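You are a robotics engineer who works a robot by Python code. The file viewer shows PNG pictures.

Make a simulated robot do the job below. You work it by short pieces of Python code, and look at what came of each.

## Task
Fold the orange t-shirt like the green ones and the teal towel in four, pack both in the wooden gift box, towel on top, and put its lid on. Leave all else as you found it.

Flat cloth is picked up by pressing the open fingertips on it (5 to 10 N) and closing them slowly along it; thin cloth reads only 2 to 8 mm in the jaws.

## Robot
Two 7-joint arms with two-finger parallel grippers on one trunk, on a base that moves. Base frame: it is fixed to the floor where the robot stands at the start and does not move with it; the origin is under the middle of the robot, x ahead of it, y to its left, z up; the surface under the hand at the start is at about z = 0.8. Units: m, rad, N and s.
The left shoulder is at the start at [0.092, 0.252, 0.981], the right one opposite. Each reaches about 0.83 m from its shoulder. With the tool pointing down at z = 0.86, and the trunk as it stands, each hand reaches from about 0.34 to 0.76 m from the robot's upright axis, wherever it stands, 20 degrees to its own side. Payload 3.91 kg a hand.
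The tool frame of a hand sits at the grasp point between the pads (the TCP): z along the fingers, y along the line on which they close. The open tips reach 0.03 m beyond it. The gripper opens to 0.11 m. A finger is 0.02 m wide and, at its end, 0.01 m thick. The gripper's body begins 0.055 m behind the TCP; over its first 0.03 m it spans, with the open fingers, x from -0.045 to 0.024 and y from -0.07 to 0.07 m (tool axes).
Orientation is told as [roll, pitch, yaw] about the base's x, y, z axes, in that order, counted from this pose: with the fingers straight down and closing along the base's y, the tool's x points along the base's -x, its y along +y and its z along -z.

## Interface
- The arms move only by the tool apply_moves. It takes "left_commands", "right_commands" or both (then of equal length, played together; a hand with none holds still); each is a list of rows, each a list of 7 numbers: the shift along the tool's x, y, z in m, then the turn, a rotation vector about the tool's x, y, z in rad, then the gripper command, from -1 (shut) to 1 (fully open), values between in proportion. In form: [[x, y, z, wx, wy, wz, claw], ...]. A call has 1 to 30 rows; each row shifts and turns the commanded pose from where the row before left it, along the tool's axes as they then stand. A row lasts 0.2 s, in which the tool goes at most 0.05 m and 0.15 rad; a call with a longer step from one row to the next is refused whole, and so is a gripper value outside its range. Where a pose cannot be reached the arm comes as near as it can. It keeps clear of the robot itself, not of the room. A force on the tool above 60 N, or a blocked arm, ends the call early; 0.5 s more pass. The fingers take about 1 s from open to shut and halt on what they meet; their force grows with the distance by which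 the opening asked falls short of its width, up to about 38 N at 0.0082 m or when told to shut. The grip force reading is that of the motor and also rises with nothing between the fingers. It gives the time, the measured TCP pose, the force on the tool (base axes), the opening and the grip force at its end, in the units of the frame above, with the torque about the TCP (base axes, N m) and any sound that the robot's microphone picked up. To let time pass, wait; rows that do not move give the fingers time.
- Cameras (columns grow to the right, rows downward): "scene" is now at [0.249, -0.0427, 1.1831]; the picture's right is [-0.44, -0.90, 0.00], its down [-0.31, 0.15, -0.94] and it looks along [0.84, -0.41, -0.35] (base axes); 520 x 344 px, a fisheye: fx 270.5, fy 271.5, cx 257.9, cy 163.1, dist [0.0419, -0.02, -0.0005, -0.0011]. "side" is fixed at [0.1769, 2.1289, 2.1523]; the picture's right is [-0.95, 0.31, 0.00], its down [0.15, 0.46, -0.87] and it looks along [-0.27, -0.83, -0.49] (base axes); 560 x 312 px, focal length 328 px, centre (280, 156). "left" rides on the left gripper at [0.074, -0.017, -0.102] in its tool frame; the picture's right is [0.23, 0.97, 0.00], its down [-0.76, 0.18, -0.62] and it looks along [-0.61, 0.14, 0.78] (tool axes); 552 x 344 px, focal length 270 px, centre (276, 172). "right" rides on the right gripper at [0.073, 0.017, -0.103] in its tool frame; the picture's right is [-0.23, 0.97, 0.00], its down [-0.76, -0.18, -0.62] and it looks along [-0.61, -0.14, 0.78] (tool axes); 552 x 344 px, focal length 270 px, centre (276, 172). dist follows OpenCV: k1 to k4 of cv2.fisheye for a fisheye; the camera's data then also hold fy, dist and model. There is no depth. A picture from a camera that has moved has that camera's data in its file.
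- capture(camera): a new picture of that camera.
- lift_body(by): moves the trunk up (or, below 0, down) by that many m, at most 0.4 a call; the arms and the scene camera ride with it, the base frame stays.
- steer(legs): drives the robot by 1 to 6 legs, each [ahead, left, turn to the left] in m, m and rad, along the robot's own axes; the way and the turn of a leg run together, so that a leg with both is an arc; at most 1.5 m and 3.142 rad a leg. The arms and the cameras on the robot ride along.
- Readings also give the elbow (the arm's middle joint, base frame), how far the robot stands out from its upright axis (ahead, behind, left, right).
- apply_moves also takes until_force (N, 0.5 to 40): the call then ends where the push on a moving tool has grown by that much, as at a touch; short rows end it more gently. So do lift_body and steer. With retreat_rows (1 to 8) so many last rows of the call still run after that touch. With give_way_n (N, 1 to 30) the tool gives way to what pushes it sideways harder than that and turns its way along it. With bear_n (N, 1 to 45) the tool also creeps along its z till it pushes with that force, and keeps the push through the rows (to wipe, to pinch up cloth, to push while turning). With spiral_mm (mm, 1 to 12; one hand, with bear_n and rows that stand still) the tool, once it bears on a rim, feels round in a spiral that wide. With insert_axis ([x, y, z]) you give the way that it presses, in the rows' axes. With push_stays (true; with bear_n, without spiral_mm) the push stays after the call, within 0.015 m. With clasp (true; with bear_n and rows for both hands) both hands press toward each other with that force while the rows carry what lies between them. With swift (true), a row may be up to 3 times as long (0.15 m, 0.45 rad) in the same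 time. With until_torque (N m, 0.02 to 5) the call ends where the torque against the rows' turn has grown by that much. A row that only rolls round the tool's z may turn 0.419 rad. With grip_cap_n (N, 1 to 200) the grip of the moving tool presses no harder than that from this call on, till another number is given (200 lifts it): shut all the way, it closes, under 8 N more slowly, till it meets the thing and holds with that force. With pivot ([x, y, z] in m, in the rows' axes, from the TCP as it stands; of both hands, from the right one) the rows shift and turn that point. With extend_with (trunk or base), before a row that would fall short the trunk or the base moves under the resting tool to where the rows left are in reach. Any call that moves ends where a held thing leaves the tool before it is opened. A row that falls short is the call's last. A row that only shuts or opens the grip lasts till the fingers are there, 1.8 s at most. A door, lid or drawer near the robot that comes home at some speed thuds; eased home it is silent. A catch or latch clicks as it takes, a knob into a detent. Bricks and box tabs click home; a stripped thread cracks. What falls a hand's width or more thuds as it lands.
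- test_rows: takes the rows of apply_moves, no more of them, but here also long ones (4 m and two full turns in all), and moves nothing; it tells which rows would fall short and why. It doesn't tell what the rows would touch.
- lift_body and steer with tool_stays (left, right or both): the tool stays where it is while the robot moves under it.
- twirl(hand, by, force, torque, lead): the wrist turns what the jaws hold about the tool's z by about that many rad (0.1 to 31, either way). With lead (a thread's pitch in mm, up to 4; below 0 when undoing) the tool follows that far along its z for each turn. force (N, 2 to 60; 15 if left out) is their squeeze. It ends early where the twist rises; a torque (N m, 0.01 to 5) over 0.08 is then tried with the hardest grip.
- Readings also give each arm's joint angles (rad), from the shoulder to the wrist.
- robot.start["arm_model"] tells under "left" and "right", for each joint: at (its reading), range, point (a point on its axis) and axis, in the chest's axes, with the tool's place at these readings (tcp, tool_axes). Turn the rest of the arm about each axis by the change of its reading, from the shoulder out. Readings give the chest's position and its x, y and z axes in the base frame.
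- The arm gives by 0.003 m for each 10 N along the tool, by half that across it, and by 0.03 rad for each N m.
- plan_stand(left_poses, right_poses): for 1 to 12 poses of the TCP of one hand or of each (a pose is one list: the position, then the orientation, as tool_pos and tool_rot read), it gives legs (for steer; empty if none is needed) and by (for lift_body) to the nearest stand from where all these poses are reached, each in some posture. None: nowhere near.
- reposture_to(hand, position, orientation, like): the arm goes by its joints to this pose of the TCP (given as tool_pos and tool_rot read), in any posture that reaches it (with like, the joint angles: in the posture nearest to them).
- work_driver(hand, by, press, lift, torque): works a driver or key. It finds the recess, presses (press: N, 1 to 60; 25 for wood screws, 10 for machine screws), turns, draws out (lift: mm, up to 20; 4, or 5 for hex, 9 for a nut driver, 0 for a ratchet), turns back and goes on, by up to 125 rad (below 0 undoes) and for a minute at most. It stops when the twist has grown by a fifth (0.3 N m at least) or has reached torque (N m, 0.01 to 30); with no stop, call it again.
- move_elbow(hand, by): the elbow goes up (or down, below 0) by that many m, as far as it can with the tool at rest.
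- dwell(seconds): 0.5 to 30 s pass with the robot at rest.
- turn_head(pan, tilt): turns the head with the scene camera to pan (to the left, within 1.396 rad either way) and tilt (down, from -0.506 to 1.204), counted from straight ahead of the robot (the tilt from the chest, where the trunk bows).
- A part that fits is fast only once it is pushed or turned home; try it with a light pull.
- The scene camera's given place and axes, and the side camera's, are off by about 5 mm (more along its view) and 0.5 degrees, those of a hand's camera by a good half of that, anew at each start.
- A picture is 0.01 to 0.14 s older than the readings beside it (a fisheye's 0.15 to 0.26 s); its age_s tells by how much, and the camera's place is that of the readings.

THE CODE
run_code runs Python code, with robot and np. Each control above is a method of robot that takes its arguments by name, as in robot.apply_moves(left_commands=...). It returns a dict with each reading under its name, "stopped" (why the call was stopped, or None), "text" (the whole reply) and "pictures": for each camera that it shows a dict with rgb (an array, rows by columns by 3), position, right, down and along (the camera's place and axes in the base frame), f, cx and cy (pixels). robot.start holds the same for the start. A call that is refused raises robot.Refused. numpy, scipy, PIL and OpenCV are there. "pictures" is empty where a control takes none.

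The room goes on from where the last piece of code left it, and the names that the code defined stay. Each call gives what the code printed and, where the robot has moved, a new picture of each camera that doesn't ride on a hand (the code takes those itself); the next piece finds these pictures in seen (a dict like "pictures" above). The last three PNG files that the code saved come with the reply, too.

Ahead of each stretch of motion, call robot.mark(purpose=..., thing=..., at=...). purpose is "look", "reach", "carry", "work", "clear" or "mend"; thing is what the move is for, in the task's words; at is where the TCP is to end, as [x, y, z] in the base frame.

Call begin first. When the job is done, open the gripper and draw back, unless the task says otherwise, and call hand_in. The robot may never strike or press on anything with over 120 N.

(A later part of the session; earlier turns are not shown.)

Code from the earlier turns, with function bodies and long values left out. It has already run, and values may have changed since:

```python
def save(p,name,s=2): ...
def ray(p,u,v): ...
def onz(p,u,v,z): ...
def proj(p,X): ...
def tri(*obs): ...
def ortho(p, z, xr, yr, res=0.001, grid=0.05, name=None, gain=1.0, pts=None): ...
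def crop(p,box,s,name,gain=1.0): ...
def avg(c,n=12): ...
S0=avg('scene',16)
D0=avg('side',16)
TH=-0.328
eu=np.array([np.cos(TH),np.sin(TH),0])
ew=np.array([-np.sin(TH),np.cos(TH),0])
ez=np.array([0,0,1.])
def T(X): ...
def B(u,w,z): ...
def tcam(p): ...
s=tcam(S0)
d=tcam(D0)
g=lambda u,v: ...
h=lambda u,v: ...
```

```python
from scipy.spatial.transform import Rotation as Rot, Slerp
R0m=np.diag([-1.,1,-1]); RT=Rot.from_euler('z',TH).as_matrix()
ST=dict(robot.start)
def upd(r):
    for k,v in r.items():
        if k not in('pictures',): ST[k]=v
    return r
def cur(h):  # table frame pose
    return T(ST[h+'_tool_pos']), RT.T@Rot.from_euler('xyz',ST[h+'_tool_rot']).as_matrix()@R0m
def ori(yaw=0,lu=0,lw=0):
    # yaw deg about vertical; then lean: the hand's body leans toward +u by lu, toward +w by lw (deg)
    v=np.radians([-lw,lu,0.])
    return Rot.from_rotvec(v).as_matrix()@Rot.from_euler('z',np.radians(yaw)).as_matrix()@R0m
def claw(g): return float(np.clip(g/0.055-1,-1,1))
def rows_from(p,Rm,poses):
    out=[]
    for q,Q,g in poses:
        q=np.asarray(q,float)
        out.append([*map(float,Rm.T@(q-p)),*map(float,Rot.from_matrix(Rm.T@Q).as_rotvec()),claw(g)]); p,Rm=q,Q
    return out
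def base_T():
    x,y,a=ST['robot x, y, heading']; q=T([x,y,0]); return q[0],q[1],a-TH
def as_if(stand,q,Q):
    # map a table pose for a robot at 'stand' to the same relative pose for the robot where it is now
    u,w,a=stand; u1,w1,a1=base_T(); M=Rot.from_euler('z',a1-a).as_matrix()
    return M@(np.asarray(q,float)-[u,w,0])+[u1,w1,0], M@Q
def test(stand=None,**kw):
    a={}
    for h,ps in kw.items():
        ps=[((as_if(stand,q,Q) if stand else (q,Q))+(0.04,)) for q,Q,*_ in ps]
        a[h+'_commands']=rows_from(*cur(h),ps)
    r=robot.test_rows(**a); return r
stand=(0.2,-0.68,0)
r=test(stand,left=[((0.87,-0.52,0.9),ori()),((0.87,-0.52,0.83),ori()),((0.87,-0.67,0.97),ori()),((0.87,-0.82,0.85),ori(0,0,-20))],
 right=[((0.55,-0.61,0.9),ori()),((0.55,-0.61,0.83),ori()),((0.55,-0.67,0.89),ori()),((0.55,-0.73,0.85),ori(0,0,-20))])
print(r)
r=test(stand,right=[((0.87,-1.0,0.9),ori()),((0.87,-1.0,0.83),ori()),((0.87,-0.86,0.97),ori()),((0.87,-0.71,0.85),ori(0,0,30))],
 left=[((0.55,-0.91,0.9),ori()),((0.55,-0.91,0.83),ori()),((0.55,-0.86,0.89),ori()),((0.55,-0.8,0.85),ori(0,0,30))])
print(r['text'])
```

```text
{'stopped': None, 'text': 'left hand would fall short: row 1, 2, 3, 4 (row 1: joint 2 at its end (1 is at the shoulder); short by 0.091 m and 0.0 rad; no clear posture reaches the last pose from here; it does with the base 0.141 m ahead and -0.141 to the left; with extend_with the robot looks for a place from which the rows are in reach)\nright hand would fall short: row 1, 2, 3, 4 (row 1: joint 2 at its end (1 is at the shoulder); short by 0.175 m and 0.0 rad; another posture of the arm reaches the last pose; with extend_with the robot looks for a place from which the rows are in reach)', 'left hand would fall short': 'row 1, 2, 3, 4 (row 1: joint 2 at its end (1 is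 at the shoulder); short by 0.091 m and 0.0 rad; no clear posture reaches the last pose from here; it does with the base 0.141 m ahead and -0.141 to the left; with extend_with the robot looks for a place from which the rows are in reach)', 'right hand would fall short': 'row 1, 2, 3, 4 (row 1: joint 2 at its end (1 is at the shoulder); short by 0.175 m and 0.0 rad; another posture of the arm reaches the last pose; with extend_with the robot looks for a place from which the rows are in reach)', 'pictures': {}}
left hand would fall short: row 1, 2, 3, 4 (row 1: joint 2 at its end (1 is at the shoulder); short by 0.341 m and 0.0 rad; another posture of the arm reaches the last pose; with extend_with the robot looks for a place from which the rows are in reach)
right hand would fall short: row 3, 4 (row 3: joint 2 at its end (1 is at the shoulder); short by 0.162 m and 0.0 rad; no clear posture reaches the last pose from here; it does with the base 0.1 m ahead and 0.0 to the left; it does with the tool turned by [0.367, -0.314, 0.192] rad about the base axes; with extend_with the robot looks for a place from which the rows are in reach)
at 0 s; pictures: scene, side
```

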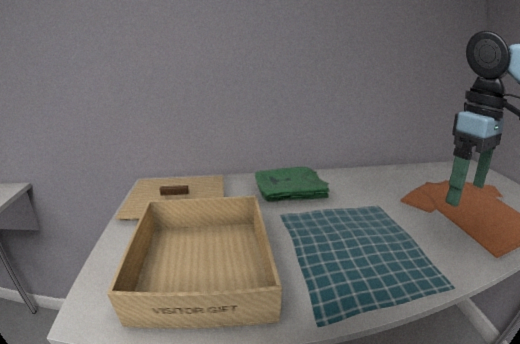

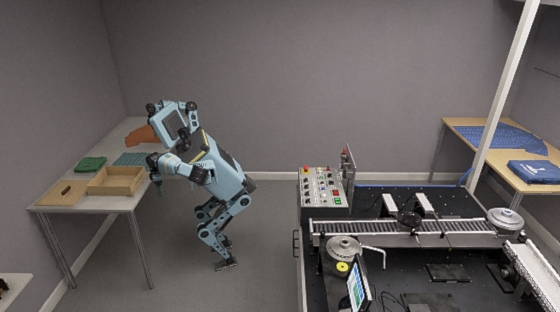

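```python
from scipy.optimize import least_squares
AM=robot.start['arm_model']
def rod(a,t):
    K=np.array([[0,-a[2],a[1]],[a[2],0,-a[0]],[-a[1],a[0],0]]); return np.eye(3)+np.sin(t)*K+(1-np.cos(t))*K@K
MD={h:dict(at=np.array(AM[h]['at']),pt=np.array(AM[h]['point']),ax=np.array(AM[h]['axis'])/np.linalg.norm(AM[h]['axis'],axis=1)[:,None],tcp=np.array(AM[h]['tcp']),R=Rot.from_matrix(np.array(AM[h]['tool_axes']).T).as_matrix(),rg=np.array(AM[h]['range'])) for h in('left','right')}
def fk(h,q,jac=False):
    m=MD[h]; Rm=np.eye(3); t=np.zeros(3); pts=[]; axs=[]
    for i in range(7):
        pts.append(Rm@m['pt'][i]+t); axs.append(Rm@m['ax'][i])
        Ri=rod(m['ax'][i],q[i]-m['at'][i]); ti=m['pt'][i]-Ri@m['pt'][i]
        t=Rm@ti+t; Rm=Rm@Ri
    p=Rm@m['tcp']+t
    if jac:
        A=np.array(axs); J=np.vstack([np.cross(A,p-np.array(pts)).T,A.T]); return p,Rm@m['R'],np.array(pts),J
    return p,Rm@m['R'],np.array(pts)
def chest(stand=None,x=0.0757,z=0.9925,bow=0.642):
    if stand is None:
        return T(ST['chest position']),RT.T@np.array(ST['chest axes']).T
    u,w,a=stand; M=Rot.from_euler('z',a).as_matrix()
    return M@[x,0,z]+[u,w,0], M@Rot.from_euler('y',bow).as_matrix()
def ik(h,p,Q,q0,ch,it=60):
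    c,C=ch; pc=C.T@(np.asarray(p,float)-c); Qc=C.T@Q; q=np.array(q0,float); rg=MD[h]['rg']
    for _ in range(it):
        a,A,pts,J=fk(h,q,True); e=np.r_[pc-a,0.3*Rot.from_matrix(Qc@A.T).as_rotvec()]
        if np.linalg.norm(e)<2e-4: break
        J[3:]*=0.3
        dq=J.T@np.linalg.solve(J@J.T+1e-3*np.eye(6),e)
        blk=((q<=rg[:,0]+0.031)&(dq<0))|((q>=rg[:,1]-0.031)&(dq>0))
        if blk.any():
            J[:,blk]=0; dq=J.T@np.linalg.solve(J@J.T+1e-3*np.eye(6),e)
        q=np.clip(q+dq*min(1,0.4/(np.abs(dq).max()+1e-9)),rg[:,0]+0.03,rg[:,1]-0.03)
    a,A,pts=fk(h,q)
    return q,np.linalg.norm(e),pts@C.T+c
def sols(h,p,Q,ch,n=60,seed=0):
    rs=np.random.RandomState(seed); rg=MD[h]['rg']; out=[]
    for _ in range(n):
        q,e,pts=ik(h,p,Q,rs.uniform(rg[:,0],rg[:,1]),ch)
        if e<1e-3: out.append((q,pts[3],np.minimum(q-rg[:,0],rg[:,1]-q).min()))
    return sorted(out,key=lambda t:t[1][2])
np.set_printoptions(precision=3,suppress=True,linewidth=160)
ch=chest((0.2,-0.68,0))
for h,p in[('left',(0.87,-0.52,0.83)),('left',(0.55,-0.91,0.83)),('right',(0.55,-0.61,0.83)),('right',(0.87,-1.0,0.83))]:
    print(h,p)
    for q,el,m in sols(h,p,ori(),ch,40): print('  ',q,el,round(m,2))
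```

```text
left (0.87, -0.52, 0.83)
   [ 1.95   0.21  -0.826  1.028 -2.192  1.977 -2.555] [ 0.616 -0.38   0.915] 0.03
   [ 1.984  0.238 -0.914  1.03   1.038 -1.939  0.614] [ 0.616 -0.373  0.924] 0.07
   [ 1.998  0.249 -0.95   1.03   1.074 -1.922  0.624] [ 0.616 -0.37   0.928] 0.08
   [ 2.032  0.27  -1.032  1.029 -1.991  1.884 -2.498] [ 0.617 -0.364  0.937] 0.12
   [ 2.074  0.292 -1.127  1.031  1.239 -1.839  0.663] [ 0.617 -0.358  0.948] 0.17
   [ 2.085  0.296 -1.153  1.029 -1.88   1.826 -2.475] [ 0.617 -0.357  0.951] 0.18
   [ 2.277  0.336 -1.563  1.03  -1.534  1.627 -2.447] [ 0.615 -0.347  1.002] 0.38
   [ 2.359  0.33  -1.735  1.029 -1.392  1.543 -2.456] [ 0.613 -0.348  1.023] 0.46
   [ 2.618  0.205 -2.331  1.03  -0.856  1.272 -2.587] [ 0.603 -0.382  1.092] 0.23
left (0.55, -0.91, 0.83)
right (0.55, -0.61, 0.83)
   [ 1.954 -0.044 -1.248  1.928 -1.711  1.968 -1.241] [ 0.614 -0.889  0.905] 0.04
   [ 1.954 -0.044 -1.248  1.928 -1.711  1.967 -1.241] [ 0.614 -0.889  0.905] 0.04
   [ 1.979 -0.035 -1.268  1.928 -1.692  1.939 -1.237] [ 0.616 -0.892  0.913] 0.07
   [ 1.997 -0.03  -1.281  1.928 -1.678  1.92  -1.234] [ 0.618 -0.893  0.918] 0.09
   [ 2.043 -0.017 -1.317  1.928 -1.645  1.868 -1.229] [ 0.62  -0.897  0.932] 0.14
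   [ 2.15   0.006 -1.4    1.928  1.571 -1.752  1.917] [ 0.624 -0.904  0.965] 0.26
   [ 2.163  0.008 -1.412  1.928 -1.562  1.737 -1.225] [ 0.625 -0.905  0.969] 0.27
   [ 2.217  0.016 -1.454  1.928 -1.526  1.679 -1.226] [ 0.625 -0.907  0.985] 0.33
   [ 2.53   0.013 -1.703  1.928 -1.312  1.347 -1.277] [ 0.61  -0.907  1.081] 0.41
   [ 2.579  0.006 -1.742  1.928 -1.275  1.295 -1.292] [ 0.604 -0.904  1.095] 0.39
right (0.87, -1.0, 0.83)
   [ 1.921  0.489 -0.763  1.053 -2.169  1.977 -2.812] [ 0.589 -1.07   0.914] 0.03
   [ 1.947 -0.264  0.831  1.054 -0.972 -1.977 -0.564] [ 0.613 -0.867  0.914] 0.03
   [ 1.953 -0.269  0.846  1.053 -0.988 -1.971 -0.568] [ 0.613 -0.865  0.916] 0.04
   [ 1.95   0.514 -0.841  1.054  1.044 -1.945  0.352] [ 0.587 -1.076  0.922] 0.06
   [ 1.979 -0.29   0.914  1.054  2.088  1.94   2.552] [ 0.613 -0.86   0.923] 0.07
   [ 2.    -0.304  0.965  1.053  2.04   1.916  2.54 ] [ 0.613 -0.856  0.929] 0.09
   [ 2.023 -0.319  1.02   1.053 -1.153 -1.891 -0.615] [ 0.613 -0.852  0.935] 0.08
   [ 2.074  0.583 -1.135  1.052 -1.857  1.819 -2.734] [ 0.583 -1.092  0.952] 0.19
   [ 2.076  0.584 -1.139  1.053 -1.853  1.817 -2.733] [ 0.583 -1.093  0.953] 0.19
   [ 2.097  0.591 -1.184  1.053  1.322 -1.798  0.414] [ 0.583 -1.094  0.958] 0.21
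   [ 2.119 -0.362  1.234  1.053  1.801  1.788  2.491] [ 0.612 -0.841  0.96 ] 0.04
   [-0.996  2.536  1.852  1.053  1.4   -1.753  0.424] [ 0.582 -1.098  0.969] 0.03
   [-0.994  2.535  1.848  1.054  1.404 -1.751  0.425] [ 0.581 -1.098  0.97 ] 0.03
   [ 2.338  0.618 -1.689  1.053 -1.46   1.582 -2.713] [ 0.578 -1.101  1.013] 0.29
   [-0.727  2.535  1.293  1.054  1.795 -1.514  0.418] [ 0.577 -1.098  1.031] 0.03
   [-0.725  2.536  1.288  1.054 -1.344  1.512 -2.724] [ 0.577 -1.098  1.031] 0.03
   [-0.725  2.535  1.289  1.054  1.798 -1.512  0.418] [ 0.577 -1.098  1.031] 0.03
   [-0.725  2.536  1.288  1.054 -1.343  1.512 -2.724] [ 0.577 -1.098  1.031] 0.03
   [-0.724  2.536  1.287  1.054 -1.343  1.511 -2.724] [ 0.577 -1.098  1.031] 0.03
   [-0.724  2.536  1.288  1.054  1.799 -1.512  0.417] [ 0.577 -1.098  1.031] 0.03
   [-0.724  2.536  1.288  1.054  1.799 -1.512  0.417] [ 0.577 -1.098  1.031] 0.03
   [-0.724  2.536  1.288  1.054  1.799 -1.512  0.417] [ 0.577 -1.098  1.031] 0.03
   [-0.724  2.536  1.288  1.054  1.799 -1.512  0.417] [ 0.577 -1.098  1.031] 0.03
   [-0.724  2.536  1.287  1.054  1.799 -1.512  0.417] [ 0.577 -1.098  1.031] 0.03
   [-0.723  2.536  1.286  1.054  1.8   -1.511  0.417] [ 0.577 -1.098  1.031] 0.03
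   [ 2.423  0.604 -1.867  1.052 -1.334  1.506 -2.726] [ 0.577 -1.097  1.032] 0.28
   [ 2.552  0.553 -2.155  1.053 -1.116  1.385 -2.77 ] [ 0.577 -1.085  1.064] 0.23
   [ 2.538 -0.32   2.121  1.054  1.074  1.363  2.547] [ 0.604 -0.852  1.069] 0.08
   [ 2.692 -0.178  2.534  1.054  0.665  1.193  2.696] [ 0.596 -0.89   1.111] 0.03
   [ 2.692 -0.178  2.535  1.053  0.664  1.193  2.697] [ 0.596 -0.89   1.111] 0.03
at 0 s; pictures: none, as the robot has not moved
```

```python
def bpose(p,Q):
    return [*map(float,B(*p)),*map(float,Rot.from_matrix(RT@Q@R0m.T).as_euler('xyz'))]
L1=[((0.87,-0.52,0.83),ori()),((0.87,-0.82,0.85),ori(0,-20,0))]
R1=[((0.55,-0.61,0.83),ori()),((0.55,-0.73,0.85),ori(0,0,-20))]
R2=[((0.87,-1.0,0.83),ori(0,-20)),((0.87,-0.71,0.85),ori(0,-20,20))]
L2=[((0.55,-0.91,0.83),ori()),((0.55,-0.8,0.85),ori(0,0,30))]
for L,R in[(L1,R1),(L2,R2),(L1+L2,R1+R2)]:
    r=robot.plan_stand(left_poses=[bpose(*x) for x in L],right_poses=[bpose(*x) for x in R]); print(r['text'])
import itertools,time
seeds={'left':[[2.1,0.3,-1.3,1.3,-1.7,1.7,-2.0],[2.1,0.3,-1.3,1.3,1.4,-1.7,1.1]],'right':[[2.1,0.3,-1.3,1.3,-1.7,1.7,-2.0],[2.1,0.3,-1.3,1.3,1.4,-1.7,1.1]]}
def feas(h,p,Q,ch):
    best=None
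    for s0 in seeds[h]:
        q,e,pts=ik(h,p,Q,s0,ch)
        if best is None or e<best[1]: best=(q,e,pts)
    return best
t0=time.time()
for (x,z,bow) in[(0.0757,0.9925,0.642),(0.04,1.13,0.35),(0.0,1.25,0.05)]:
  for st in[(0.2,-0.68,0),(0.25,-0.72,0),(0.22,-0.72,-0.25),(0.27,-0.72,-0.25),(0.3,-0.75,0)]:
    ch=chest(st,x,z,bow); o=[]
    for h,ps in[('left',L1),('right',R1),('left',L2),('right',R2)]:
        for p,Q in ps: 
            q,e,pts=feas(h,p,Q,ch); o.append('%.3f'%e+('(%.2f)'%pts[3][1] if h=='right' else ''))
    print(z,st,*o)
print(time.time()-t0)
```

```text
legs: [[0.075, -0.75, 0.0], [0.0, 0.0, -0.524]]
by: 0.1
legs: [[0.0, -0.9, 0.0]]
by: 0.1
legs: [[0.075, -0.825, 0.0], [0.0, 0.0, -0.262]]
by: 0.2
0.9925 (0.2, -0.68, 0) 0.000 0.014 0.000(-0.90) 0.000(-1.08) 0.022 0.000 0.000(-1.15) 0.000(-0.89)
0.9925 (0.25, -0.72, 0) 0.000 0.000 0.000(-0.89) 0.000(-1.06) 0.000 0.000 0.000(-1.20) 0.000(-0.92)
0.9925 (0.22, -0.72, -0.25) 0.000 0.000 0.000(-0.92) 0.000(-1.08) 0.000 0.000 0.000(-1.15) 0.041(-0.92)
0.9925 (0.27, -0.72, -0.25) 0.000 0.000 0.004(-0.91) 0.000(-1.08) 0.000 0.016 0.000(-1.19) 0.016(-0.92)
0.9925 (0.3, -0.75, 0) 0.000 0.000 0.000(-0.87) 0.000(-1.03) 0.000 0.002 0.000(-1.24) 0.000(-0.94)
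1.13 (0.2, -0.68, 0) 0.000 0.038 0.000(-0.92) 0.000(-1.10) 0.021 0.000 0.000(-1.12) 0.000(-0.85)
1.13 (0.25, -0.72, 0) 0.000 0.000 0.000(-0.91) 0.000(-1.10) 0.000 0.000 0.000(-1.18) 0.000(-0.89)
1.13 (0.22, -0.72, -0.25) 0.000 0.000 0.000(-0.92) 0.000(-1.10) 0.000 0.000 0.000(-1.10) 0.060(-0.91)
1.13 (0.27, -0.72, -0.25) 0.000 0.000 0.000(-0.92) 0.000(-1.10) 0.000 0.000 0.000(-1.15) 0.030(-0.91)
1.13 (0.3, -0.75, 0) 0.000 0.000 0.000(-0.90) 0.000(-1.08) 0.000 0.000 0.000(-1.22) 0.000(-0.92)
1.25 (0.2, -0.68, 0) 0.049 0.087 0.000(-0.90) 0.000(-1.09) 0.034 0.000 0.000(-1.01) 0.050(-0.84)
1.25 (0.25, -0.72, 0) 0.001 0.033 0.000(-0.90) 0.000(-1.10) 0.000 0.000 0.000(-1.12) 0.023(-0.82)
1.25 (0.22, -0.72, -0.25) 0.000 0.003 0.000(-0.89) 0.000(-1.08) 0.000 0.000 0.029(-1.00) 0.100(-0.89)
1.25 (0.27, -0.72, -0.25) 0.000 0.000 0.000(-0.90) 0.000(-1.09) 0.000 0.000 0.000(-1.06) 0.067(-0.89)
1.25 (0.3, -0.75, 0) 0.000 0.000 0.000(-0.90) 0.000(-1.10) 0.000 0.000 0.000(-1.17) 0.007(-0.85)
0.8198909759521484
at 0 s; pictures: scene, side
```

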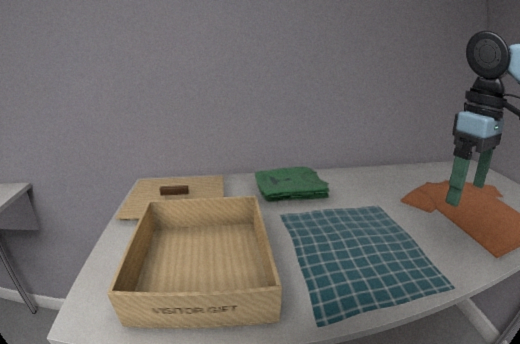

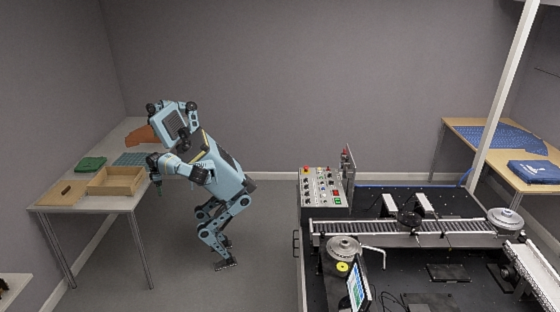

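```python
robot.mark(purpose='reach',thing='orange t-shirt',at=[float(x) for x in B(0.87,-0.52,0.95)])
r=upd(robot.lift_body(by=0.17)); print(r['text'])
S1=avg('scene',10); s1=tcam(S1); D1=avg('side',4)
crop(D1,(100,70,330,290),4,'sd.png',1.3)
ortho(s1,0.80,(0.4,1.25),(-1.2,0.45),0.00125,0.1,'o.png',1.2)
```

```text
time_s: 2.7
left_tool_pos: [0.3601, 0.3195, 1.1863]
left_tool_rot: [-0.001, -0.004, 0.004]
left_wrist_force: [0.4, 0.0, 0.1]
left_moment: [0.0, 0.06, 0.01]
left_finger_gap: 0.1099
left_grip_force: 0.0
left_joint angles: [0.262, 2.173, 0.661, 2.058, -0.857, 1.614, -2.372]
left_elbow: [0.123, 0.5159, 1.342]
right_tool_pos: [0.3853, -0.4925, 1.208]
right_tool_rot: [0.0, 0.0, -0.002]
right_wrist_force: [0.1, 0.2, 0.2]
right_moment: [-0.01, 0.0, 0.0]
right_finger_gap: 0.1099
right_grip_force: 0.0
right_joint angles: [0.459, 2.1, 0.281, 1.667, 2.136, -1.768, 0.23]
right_elbow: [0.089, -0.5349, 1.3219]
trunk travel left (down, up): [-0.409, 0.105]
robot x, y, heading: [-0.0002, -0.0019, 0.001]
stands out: [0.43, 0.29, 0.6, 0.61]
chest position: [0.0436, -0.0, 1.1551]
chest axes: [[0.8998, 0.0, -0.4364], [0.0, 1.0, 0.0], [0.4364, 0.0, 0.8998]]
head pan, tilt: [-0.457, 0.354]
at 3 s; pictures: scene, side, sd.png, o.png
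```

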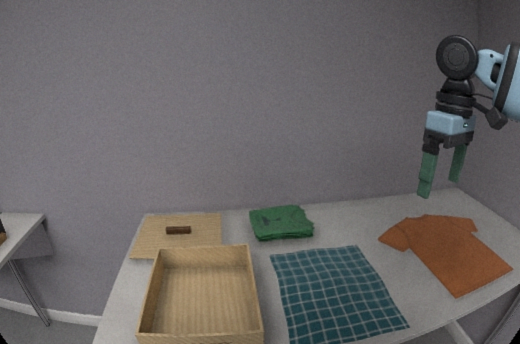

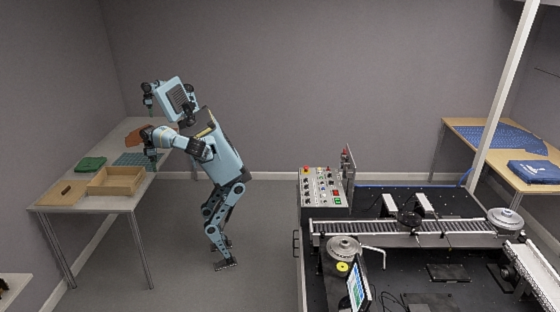

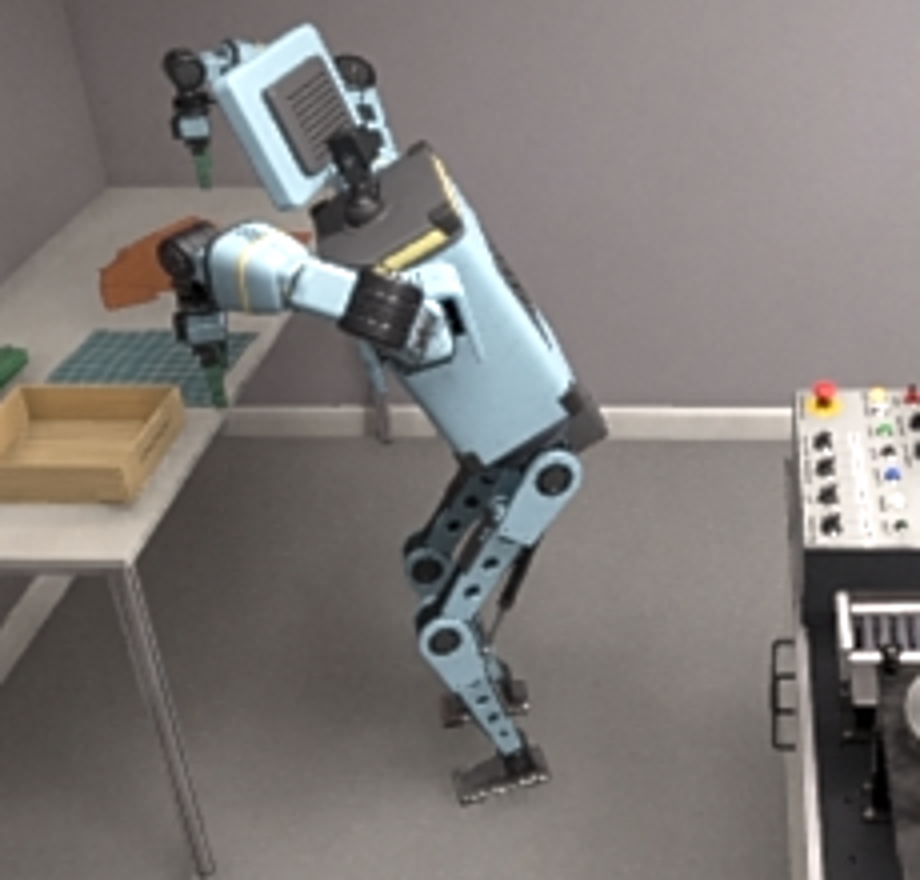

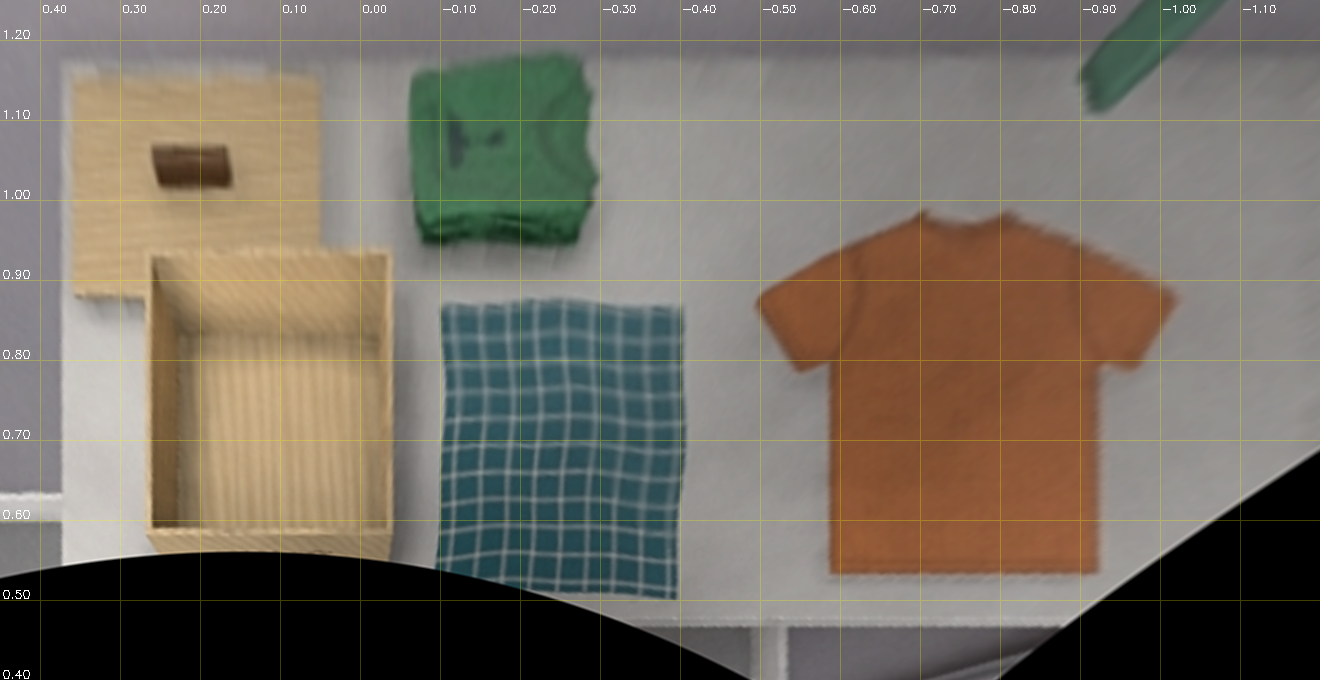

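```python
CH=dict(x=0.0436,z=1.1551,bow=0.4516)
seqL=[((0.872,-0.52,0.83),ori()),((0.872,-0.66,0.98),ori()),((0.872,-0.79,0.85),ori(0,0,-15)),((0.555,-0.90,0.83),ori(-45,-15,15)),((0.555,-0.80,0.85),ori(-45,0,40)),((0.95,-0.68,0.83),ori(-90,0,15)),((0.55,-0.68,0.86),ori(-90,-20,15))]
seqR=[((0.555,-0.61,0.83),ori(45,-10,-10)),((0.555,-0.71,0.85),ori(45,0,-40)),((0.872,-0.995,0.83),ori()),((0.872,-0.85,0.98),ori()),((0.872,-0.72,0.85),ori(0,0,15)),((0.95,-0.83,0.83),ori(90,0,-15)),((0.55,-0.83,0.86),ori(90,-20,-15))]
for st in[(0.27,-0.70,0),(0.32,-0.71,0)]:
    ch=chest(st,**CH); print(st)
    for h,seq in[('left',seqL),('right',seqR)]:
        for s0 in ([2.0,0.5,-1.3,1.3,-1.7,1.6,-2.0],[2.0,0.5,-1.3,1.3,1.4,-1.6,1.1]):
            print(h)
            for p,Q in seq:
                q,e,pts=ik(h,p,Q,s0,ch); print('  ',p,q,'%.3f'%e,pts[3])
```

```text
(0.27, -0.7, 0)
left
   (0.872, -0.52, 0.83) [ 1.736  0.451 -1.469  1.217 -1.804  1.459 -2.375] 0.000 [ 0.632 -0.33   1.061]
   (0.872, -0.66, 0.98) [ 1.981  0.134 -1.409  1.073 -1.682  1.688 -2.212] 0.000 [ 0.665 -0.433  1.137]
   (0.872, -0.79, 0.85) [ 1.817 -0.371 -1.572  0.49  -1.9    1.576 -2.264] 0.035 [ 0.624 -0.597  1.085]
   (0.555, -0.9, 0.83) [ 1.696 -0.28  -1.798  1.731 -2.261  1.393 -1.822] 0.000 [ 0.625 -0.568  1.04 ]
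   (0.555, -0.8, 0.85) [ 1.457  0.312 -1.597  2.164 -2.318  1.027 -2.065] 0.000 [ 0.606 -0.374  0.971]
   (0.95, -0.68, 0.83) [ 2.187  0.186 -2.29   1.421 -1.891  0.449 -2.972] 0.209 [ 0.662 -0.409  1.181]
   (0.55, -0.68, 0.86) [ 1.722  0.343 -1.836  2.48  -2.467  1.56  -2.537] 0.000 [ 0.638 -0.364  1.043]
left
   (0.872, -0.52, 0.83) [ 1.73   0.451 -1.458  1.218  1.33  -1.465  0.765] 0.000 [ 0.632 -0.33   1.06 ]
   (0.872, -0.66, 0.98) [ 1.974  0.133 -1.396  1.073  1.448 -1.695  0.928] 0.000 [ 0.665 -0.433  1.136]
   (0.872, -0.79, 0.85) [ 1.817 -0.371 -1.571  0.49   1.24  -1.577  0.877] 0.035 [ 0.624 -0.597  1.085]
   (0.555, -0.9, 0.83) [ 1.684 -0.277 -1.789  1.731  0.871 -1.404  1.311] 0.000 [ 0.624 -0.567  1.037]
   (0.555, -0.8, 0.85) [ 1.449  0.312 -1.589  2.164  0.823 -1.033  1.07 ] 0.000 [ 0.605 -0.374  0.969]
   (0.95, -0.68, 0.83) [ 1.79  -0.193 -1.366  0.187  1.532 -1.278 -1.243] 0.013 [ 0.645 -0.541  1.078]
   (0.55, -0.68, 0.86) [ 1.716  0.345 -1.83   2.481  0.673 -1.565  0.598] 0.000 [ 0.637 -0.363  1.041]
right
   (0.555, -0.61, 0.83) [ 1.682  0.011 -1.764  2.041 -2.2    1.488 -1.85 ] 0.000 [ 0.644 -0.926  1.03 ]
   (0.555, -0.71, 0.85) [ 1.369  0.688 -1.51   2.378 -2.233  0.98  -2.273] 0.000 [ 0.552 -1.14   0.98 ]
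   (0.872, -0.995, 0.83) [ 1.718  0.664 -1.437  1.235 -1.778  1.439 -2.573] 0.000 [ 0.6   -1.134  1.066]
   (0.872, -0.85, 0.98) [ 1.962  0.414 -1.391  1.273 -1.67   1.702 -2.294] 0.000 [ 0.648 -1.059  1.132]
   (0.872, -0.72, 0.85) [ 1.831 -0.122 -1.608  0.727 -1.858  1.62  -2.271] 0.000 [ 0.652 -0.882  1.083]
   (0.95, -0.83, 0.83) [ 2.268  0.258 -2.536  1.539 -1.861  0.318 -2.972] 0.153 [ 0.654 -1.02   1.202]
   (0.55, -0.83, 0.86) [ 1.602  0.768 -1.738  2.483 -2.448  1.359 -2.927] 0.055 [ 0.567 -1.162  1.036]
right
   (0.555, -0.61, 0.83) [ 1.67   0.013 -1.755  2.041  0.936 -1.499  1.285] 0.000 [ 0.642 -0.927  1.026]
   (0.555, -0.71, 0.85) [ 1.362  0.688 -1.503  2.378  0.909 -0.986  0.865] 0.000 [ 0.551 -1.14   0.979]
   (0.872, -0.995, 0.83) [ 1.711  0.664 -1.425  1.235  1.355 -1.446  0.567] 0.000 [ 0.6   -1.134  1.065]
   (0.872, -0.85, 0.98) [ 1.955  0.413 -1.379  1.273  1.462 -1.71   0.847] 0.000 [ 0.648 -1.059  1.131]
   (0.872, -0.72, 0.85) [ 1.826 -0.122 -1.595  0.728  1.27  -1.625  0.87 ] 0.000 [ 0.652 -0.882  1.082]
   (0.95, -0.83, 0.83) [ 1.765  0.105 -1.365  0.468  1.549 -1.335 -1.263] 0.000 [ 0.656 -0.958  1.067]
   (0.55, -0.83, 0.86) [ 1.621  0.765 -1.757  2.483  0.696 -1.35   0.227] 0.056 [ 0.569 -1.161  1.04 ]
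(0.32, -0.71, 0)
left
   (0.872, -0.52, 0.83) [ 1.703  0.59  -1.469  1.498 -1.83   1.474 -2.235] 0.000 [ 0.661 -0.298  1.057]
   (0.872, -0.66, 0.98) [ 1.954  0.263 -1.396  1.388 -1.665  1.713 -2.029] 0.000 [ 0.71  -0.4    1.129]
   (0.872, -0.79, 0.85) [ 1.81  -0.371 -1.613  0.577 -1.858  1.64  -2.174] 0.000 [ 0.674 -0.607  1.082]
   (0.555, -0.9, 0.83) [ 1.681 -0.319 -1.842  1.842 -2.295  1.464 -1.679] 0.000 [ 0.668 -0.59   1.036]
   (0.555, -0.8, 0.85) [ 1.416  0.307 -1.662  2.297 -2.464  1.104 -1.924] 0.000 [ 0.648 -0.386  0.958]
   (0.95, -0.68, 0.83) [ 2.245  0.167 -2.412  1.566 -1.808  0.407 -2.972] 0.178 [ 0.71  -0.422  1.198]
   (0.55, -0.68, 0.86) [ 1.657  0.218 -1.882  2.483 -2.495  1.679 -2.435] 0.030 [ 0.688 -0.414  1.019]
left
   (0.872, -0.52, 0.83) [ 1.695  0.59  -1.456  1.498  1.305 -1.482  0.905] 0.000 [ 0.66  -0.298  1.055]
   (0.872, -0.66, 0.98) [ 1.945  0.261 -1.382  1.388  1.465 -1.723  1.111] 0.000 [ 0.71  -0.401  1.127]
   (0.872, -0.79, 0.85) [ 1.807 -0.371 -1.603  0.576  1.273 -1.643  0.967] 0.000 [ 0.674 -0.607  1.082]
   (0.555, -0.9, 0.83) [ 1.667 -0.315 -1.834  1.843  0.838 -1.476  1.452] 0.000 [ 0.667 -0.589  1.032]
   (0.555, -0.8, 0.85) [ 1.407  0.308 -1.654  2.297  0.678 -1.11   1.209] 0.000 [ 0.647 -0.386  0.956]
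   (0.95, -0.68, 0.83) [ 1.735  0.113 -1.429  0.843  1.488 -1.29  -0.884] 0.000 [ 0.703 -0.45   1.056]
   (0.55, -0.68, 0.86) [ 1.685  0.209 -1.9    2.483  0.657 -1.661  0.731] 0.030 [ 0.691 -0.417  1.028]
right
   (0.555, -0.61, 0.83) [ 1.664 -0.089 -1.812  2.092 -2.227  1.545 -1.701] 0.000 [ 0.687 -0.903  1.024]
   (0.555, -0.71, 0.85) [ 1.318  0.636 -1.581  2.483 -2.423  1.063 -2.111] 0.001 [ 0.599 -1.135  0.961]
   (0.872, -0.995, 0.83) [ 1.682  0.781 -1.438  1.51  -1.805  1.448 -2.414] 0.000 [ 0.625 -1.175  1.064]
   (0.872, -0.85, 0.98) [ 1.938  0.494 -1.377  1.529 -1.653  1.721 -2.12 ] 0.000 [ 0.688 -1.094  1.126]
   (0.872, -0.72, 0.85) [ 1.82  -0.013 -1.613  1.069 -1.85   1.673 -2.043] 0.000 [ 0.707 -0.928  1.078]
   (0.95, -0.83, 0.83) [ 2.306  0.262 -2.536  1.649 -1.829  0.347 -2.972] 0.128 [ 0.701 -1.032  1.214]
   (0.55, -0.83, 0.86) [ 1.539  0.584 -1.814  2.483 -2.547  1.51  -2.763] 0.085 [ 0.638 -1.121  1.003]
right
   (0.555, -0.61, 0.83) [ 1.652 -0.086 -1.805  2.093  0.909 -1.555  1.433] 0.000 [ 0.686 -0.904  1.021]
   (0.555, -0.71, 0.85) [ 1.31   0.636 -1.573  2.483  0.721 -1.067  1.024] 0.001 [ 0.598 -1.135  0.96 ]
   (0.872, -0.995, 0.83) [ 1.676  0.78  -1.427  1.51   1.332 -1.454  0.726] 0.000 [ 0.625 -1.175  1.063]
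   (0.872, -0.85, 0.98) [ 1.929  0.492 -1.363  1.53   1.481 -1.73   1.021] 0.000 [ 0.688 -1.093  1.124]
   (0.872, -0.72, 0.85) [ 1.812 -0.012 -1.599  1.07   1.278 -1.681  1.097] 0.000 [ 0.706 -0.928  1.076]
   (0.95, -0.83, 0.83) [ 1.717  0.336 -1.409  1.009  1.508 -1.309 -0.947] 0.000 [ 0.692 -1.044  1.054]
   (0.55, -0.83, 0.86) [ 1.582  0.575 -1.853  2.483  0.602 -1.488  0.411] 0.085 [ 0.645 -1.119  1.013]
at 3 s; pictures: none, as the robot has not moved
```

```python
S_=[2.0,0.5,-1.3,1.3,1.4,-1.6,1.1]
seqL=[((0.872,-0.52,0.83),ori()),((0.872,-0.66,0.98),ori()),((0.872,-0.84,0.86),ori()),((0.555,-0.90,0.83),ori(-45,-15,15)),((0.555,-0.78,0.85),ori(-45,0,20))]
seqR=[((0.555,-0.61,0.83),ori(45,0,0)),((0.555,-0.73,0.85),ori(45,0,-10)),((0.872,-0.995,0.83),ori()),((0.872,-0.85,0.98),ori()),((0.872,-0.67,0.86),ori())]
res=[]
for st in itertools.product([0.25,0.28,0.31,0.34],[-0.62,-0.65,-0.68,-0.71],[0.1,0,-0.1,-0.2,-0.3]):
    ch=chest(st,**CH); es=[]; el=0; j4=9;j2=9
    for h,seq in[('left',seqL),('right',seqR)]:
        for p,Q in seq:
            q,e,pts=ik(h,p,Q,S_,ch); es.append(e); j4=min(j4,q[3]); j2=min(j2,q[1])
            if h=='right': el=min(el,pts[3][1])
    res.append((max(es),el,j4,j2,st,int(np.argmax(es))))
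for r in sorted(res,key=lambda r:r[0]+max(0,-1.11-r[1]))[:14]: print(np.array(r[:4]),r[4:])
```

```text
[ 0.    -1.08   0.893 -0.346] ((0.34, -0.62, -0.3), 8)
[ 0.    -1.097  0.63  -0.302] ((0.31, -0.65, -0.2), 9)
[ 0.    -1.07   0.68  -0.302] ((0.31, -0.62, -0.3), 4)
[ 0.    -1.1    0.875 -0.281] ((0.34, -0.65, -0.3), 8)
[ 0.005 -1.102  0.629 -0.371] ((0.34, -0.62, -0.2), 6)
[ 0.006 -1.071  0.643 -0.371] ((0.31, -0.65, -0.3), 9)
[ 0.    -1.116  0.706 -0.307] ((0.31, -0.68, -0.2), 8)
[ 0.006 -1.071  0.3   -0.371] ((0.28, -0.65, -0.2), 2)
[ 0.009 -1.076  0.433 -0.371] ((0.31, -0.62, -0.2), 2)
[ 0.002 -1.119  0.776 -0.371] ((0.34, -0.68, -0.3), 9)
[ 0.    -1.122  0.869 -0.354] ((0.34, -0.65, -0.2), 2)
[ 0.012 -1.085  0.521 -0.371] ((0.28, -0.68, -0.2), 9)
[ 0.013 -1.068  0.191 -0.371] ((0.28, -0.62, -0.3), 9)
[ 0.013 -1.111  0.403 -0.371] ((0.28, -0.68, -0.1), 2)
at 3 s; pictures: none, as the robot has not moved
```

```python
stand=(0.31,-0.65,-0.2); ch=chest(stand,**CH)
def brief(r=None):
    if r is not None and r.get('stopped'): print('STOPPED',r['stopped'])
    for h in('left','right'):
        p,Q=cur(h); print(h,p,'z',Q[:,2],'y',Q[:,1],'gap',ST[h+'_finger_gap'],'F',T(ST[h+'_wrist_force']),'elb',T(ST[h+'_elbow']),'q',np.array(ST[h+'_joint angles']))
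    print('base',np.array(base_T()),'t',ST['time_s'])
    if r is not None:
        for k,v in r.items():
            if k not in robot.start: print('  ',k,v)
for h,p,Q in[('right',(0.60,-0.66,1.0),ori(45)),('left',(0.85,-0.50,1.0),ori())]:
    q,e,pts=ik(h,p,Q,S_,ch); p2,Q2=as_if(stand,p,Q); bp=bpose(p2,Q2); print(h,q,e,bp)
    robot.mark(purpose='reach',thing='orange t-shirt',at=bp[:3])
    try:
        r=upd(robot.reposture_to(hand=h,position=bp[:3],orientation=bp[3:],like=[float(x) for x in q])); brief(r)
    except robot.Refused as ex: print('refused',ex)
```

```text
right [ 1.965  0.038 -1.39   2.077  1.607 -1.755  1.052] 6.0740065892059134e-05 [0.28595804434673894, 0.04619962219861817, 1.0, 0.0, 0.0, 0.9863981633974482]
left [0.237 0.419 1.187] z [ 0.005  0.001 -1.   ] y [-0.326  0.945 -0.001] gap 0.1099 F [ 0.443 -0.06   0.5  ] elb [-0.05   0.528  1.342] q [ 0.264  2.173  0.661  2.058 -0.859  1.614 -2.372]
right [0.256 0.136 1.   ] z [ 0.  0. -1.] y [-0.968  0.252  0.   ] gap 0.1099 F [0.03  0.222 0.1  ] elb [ 0.451 -0.099  1.148] q [ 2.012  0.051 -1.424  2.082  1.634 -1.702  1.047]
base [ 0.    -0.002  0.329] t 7.8
left [ 1.916  0.853 -1.3    1.823  1.55  -1.773  1.159] 3.1812146354083136e-05 [0.49898101131433237, 0.25299073362899305, 1.0, 0.0, 0.0, 0.20099999999999998]
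left [0.391 0.4   1.   ] z [ 0.001 -0.002 -1.   ] y [-0.509  0.861 -0.002] gap 0.1099 F [ 0.381 -0.187  0.2  ] elb [0.13  0.555 1.125] q [ 1.899  0.848 -1.278  1.824  1.543 -1.784  1.166]
right [0.256 0.136 1.   ] z [-0.002  0.001 -1.   ] y [-0.968  0.252  0.002] gap 0.1099 F [0.03  0.222 0.   ] elb [ 0.451 -0.099  1.147] q [ 2.012  0.051 -1.422  2.082  1.635 -1.702  1.047]
base [ 0.    -0.002  0.329] t 14.4
at 14 s; pictures: scene, side
```

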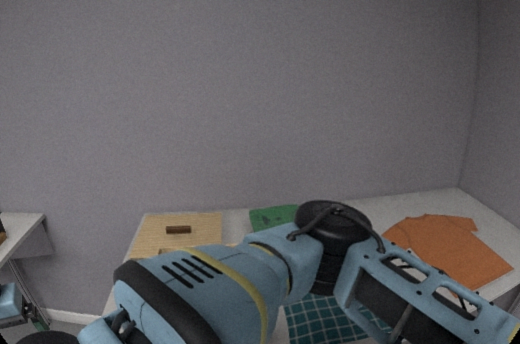

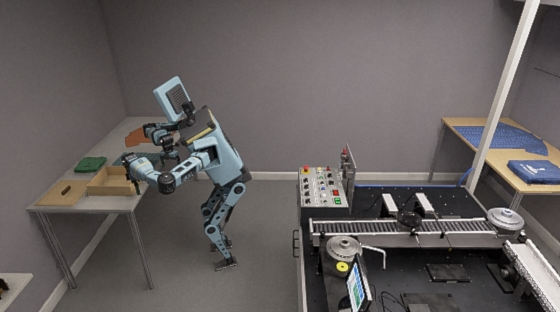

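```python
L=[((0.872,-0.52,0.83),ori()),((0.872,-0.66,0.98),ori()),((0.872,-0.82,0.86),ori()),((0.872,-0.80,0.93),ori())]
R=[((0.555,-0.61,0.83),ori(45)),((0.555,-0.66,0.89),ori(45)),((0.555,-0.73,0.85),ori(45,0,-10)),((0.555,-0.73,0.93),ori(45))]
print(test(stand,left=L,right=R)['text'])
L=[((0.85,-0.5,1.0),ori()),((0.75,-0.55,0.95),ori()),((0.555,-0.75,0.93),ori(-45)),((0.555,-0.90,0.83),ori(-45,-15,15)),((0.555,-0.85,0.89),ori(-45,-10,15)),((0.555,-0.78,0.85),ori(-45,0,20))]
R=[((0.62,-0.8,0.95),ori(30)),((0.8,-0.92,0.95),ori(10)),((0.872,-0.995,0.9),ori()),((0.872,-0.995,0.83),ori()),((0.872,-0.85,0.98),ori()),((0.872,-0.69,0.86),ori())]
print(test(stand,left=L,right=R)['text'])
print(ST['stands out'])
```

```text
every row is in reach
every row is in reach
[0.55, 0.29, 0.56, 0.31]
at 14 s; pictures: scene, side
```

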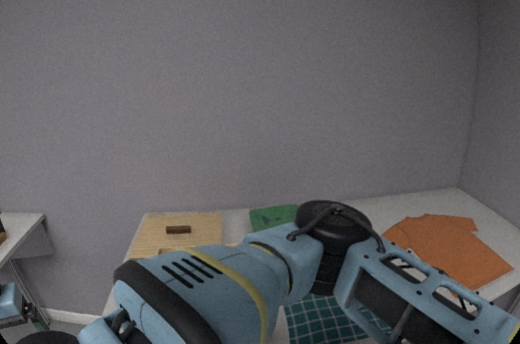

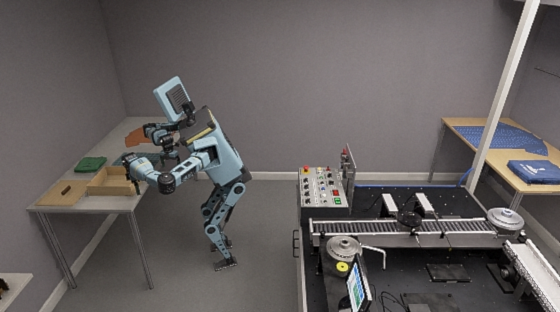

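```python
def leg(to,frm=None):
    u,w,a=frm or base_T(); th=to[2]-a
    dl=Rot.from_euler('z',-a).as_matrix()[:2,:2]@np.array([to[0]-u,to[1]-w])
    M=np.eye(2) if abs(th)<1e-6 else np.array([[np.sin(th),-(1-np.cos(th))],[1-np.cos(th),np.sin(th)]])/th
    v=np.linalg.solve(M,dl); return [float(v[0]),float(v[1]),float(th)]
def mark(purpose,thing,p): robot.mark(purpose=purpose,thing=thing,at=[round(float(x),4) for x in B(*p)])
print(leg(stand))
mark('reach','orange t-shirt',(0.85,-0.5,1.0))
r=upd(robot.steer(legs=[leg(stand)])); brief(r)
mark('look','orange t-shirt',(0.85,-0.5,1.0))
r=upd(robot.turn_head(pan=-0.1,tilt=1.05)); print(ST['head pan, tilt'],ST['stands out'])
def cam(c,n=3): return tcam(avg(c,n))
l=cam('left'); rr=cam('right'); save(l,'left.png'); save(rr,'right.png')
```

```text
[0.270324704873655, -0.6746788737809262, -0.529]
left [ 0.849 -0.499  1.   ] z [-0.    -0.002 -1.   ] y [ 0.002  1.    -0.002] gap 0.1099 F [ 0.413 -0.282  0.3  ] elb [ 0.703 -0.234  1.125] q [ 1.899  0.848 -1.276  1.824  1.543 -1.784  1.164]
right [ 0.598 -0.658  1.   ] z [-0.001  0.001 -1.   ] y [-0.705  0.71   0.002] gap 0.1099 F [-0.159  0.157 -0.1  ] elb [ 0.647 -0.96   1.147] q [ 2.012  0.051 -1.422  2.082  1.634 -1.702  1.047]
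base [ 0.307 -0.643 -0.205] t 20.7
[-0.101, 1.051] [0.55, 0.29, 0.56, 0.31]
at 22 s; pictures: scene, side, left.png, right.png
```

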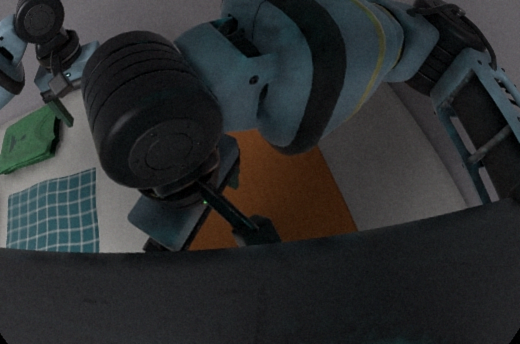

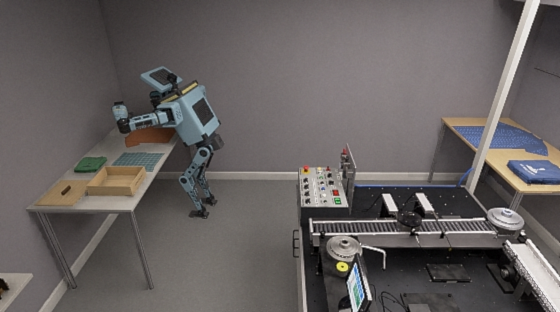

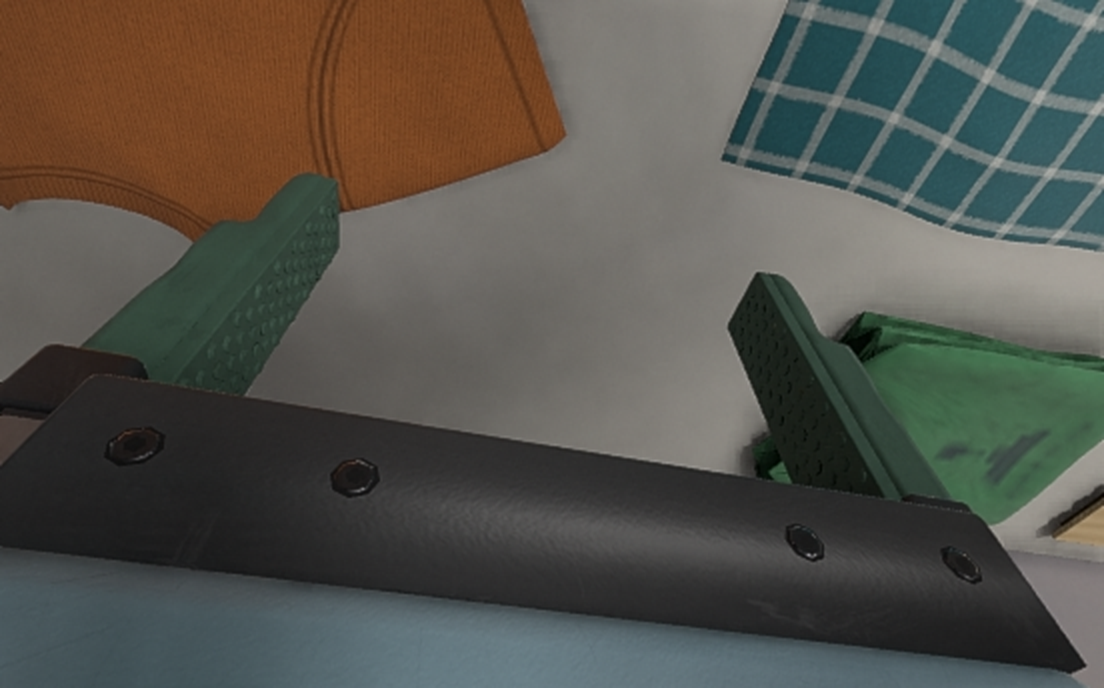

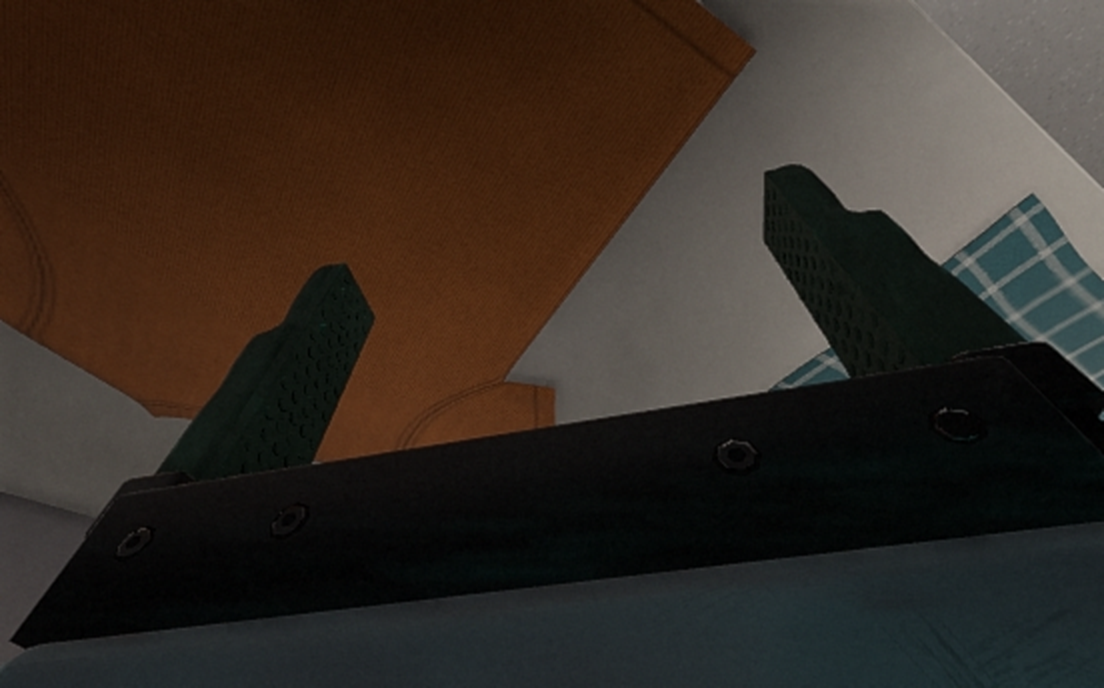

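```python
def px(p,u,v,z=0.802,s=2): return onz(p,u/s-.5+.5/s,v/s-.5+.5/s,z)
print('sleeve tip',px(l,566,135),'sleeve hem pt',px(l,523,0),'shoulder',px(l,345,211),'neck',px(l,12,208))
print('towel far right',px(l,722,159))
print('hem corner',px(rr,756,50),'armpit',px(rr,505,378),'cuff low',px(rr,555,387),'neck r',px(rr,155,416),'towel near right',px(rr,1032,193),'edge',px(rr,915,0,.8),px(rr,1100,190,.8))
ortho(l,0.802,(0.75,1.05),(-0.85,-0.4),0.0005,0.05,'left.png',1.3)
ortho(rr,0.802,(0.45,0.85),(-0.85,-0.4),0.0005,0.05,'right.png',1.8)
crop(l,(400,140,552,275),7,'g.png',1.6)
```

```text
sleeve tip [ 0.865 -0.487  0.802] sleeve hem pt [ 0.809 -0.522  0.802] shoulder [ 0.938 -0.605  0.802] neck [ 0.98  -0.798  0.802]
towel far right [ 0.858 -0.399  0.802]
hem corner [ 0.524 -0.583  0.802] armpit [ 0.781 -0.585  0.802] cuff low [ 0.77  -0.548  0.802] neck r [ 0.962 -0.802  0.802] towel near right [ 0.494 -0.393  0.802] edge [ 0.469 -0.533  0.8  ] [ 0.472 -0.359  0.8  ]
at 22 s; pictures: left.png, right.png, g.png
```

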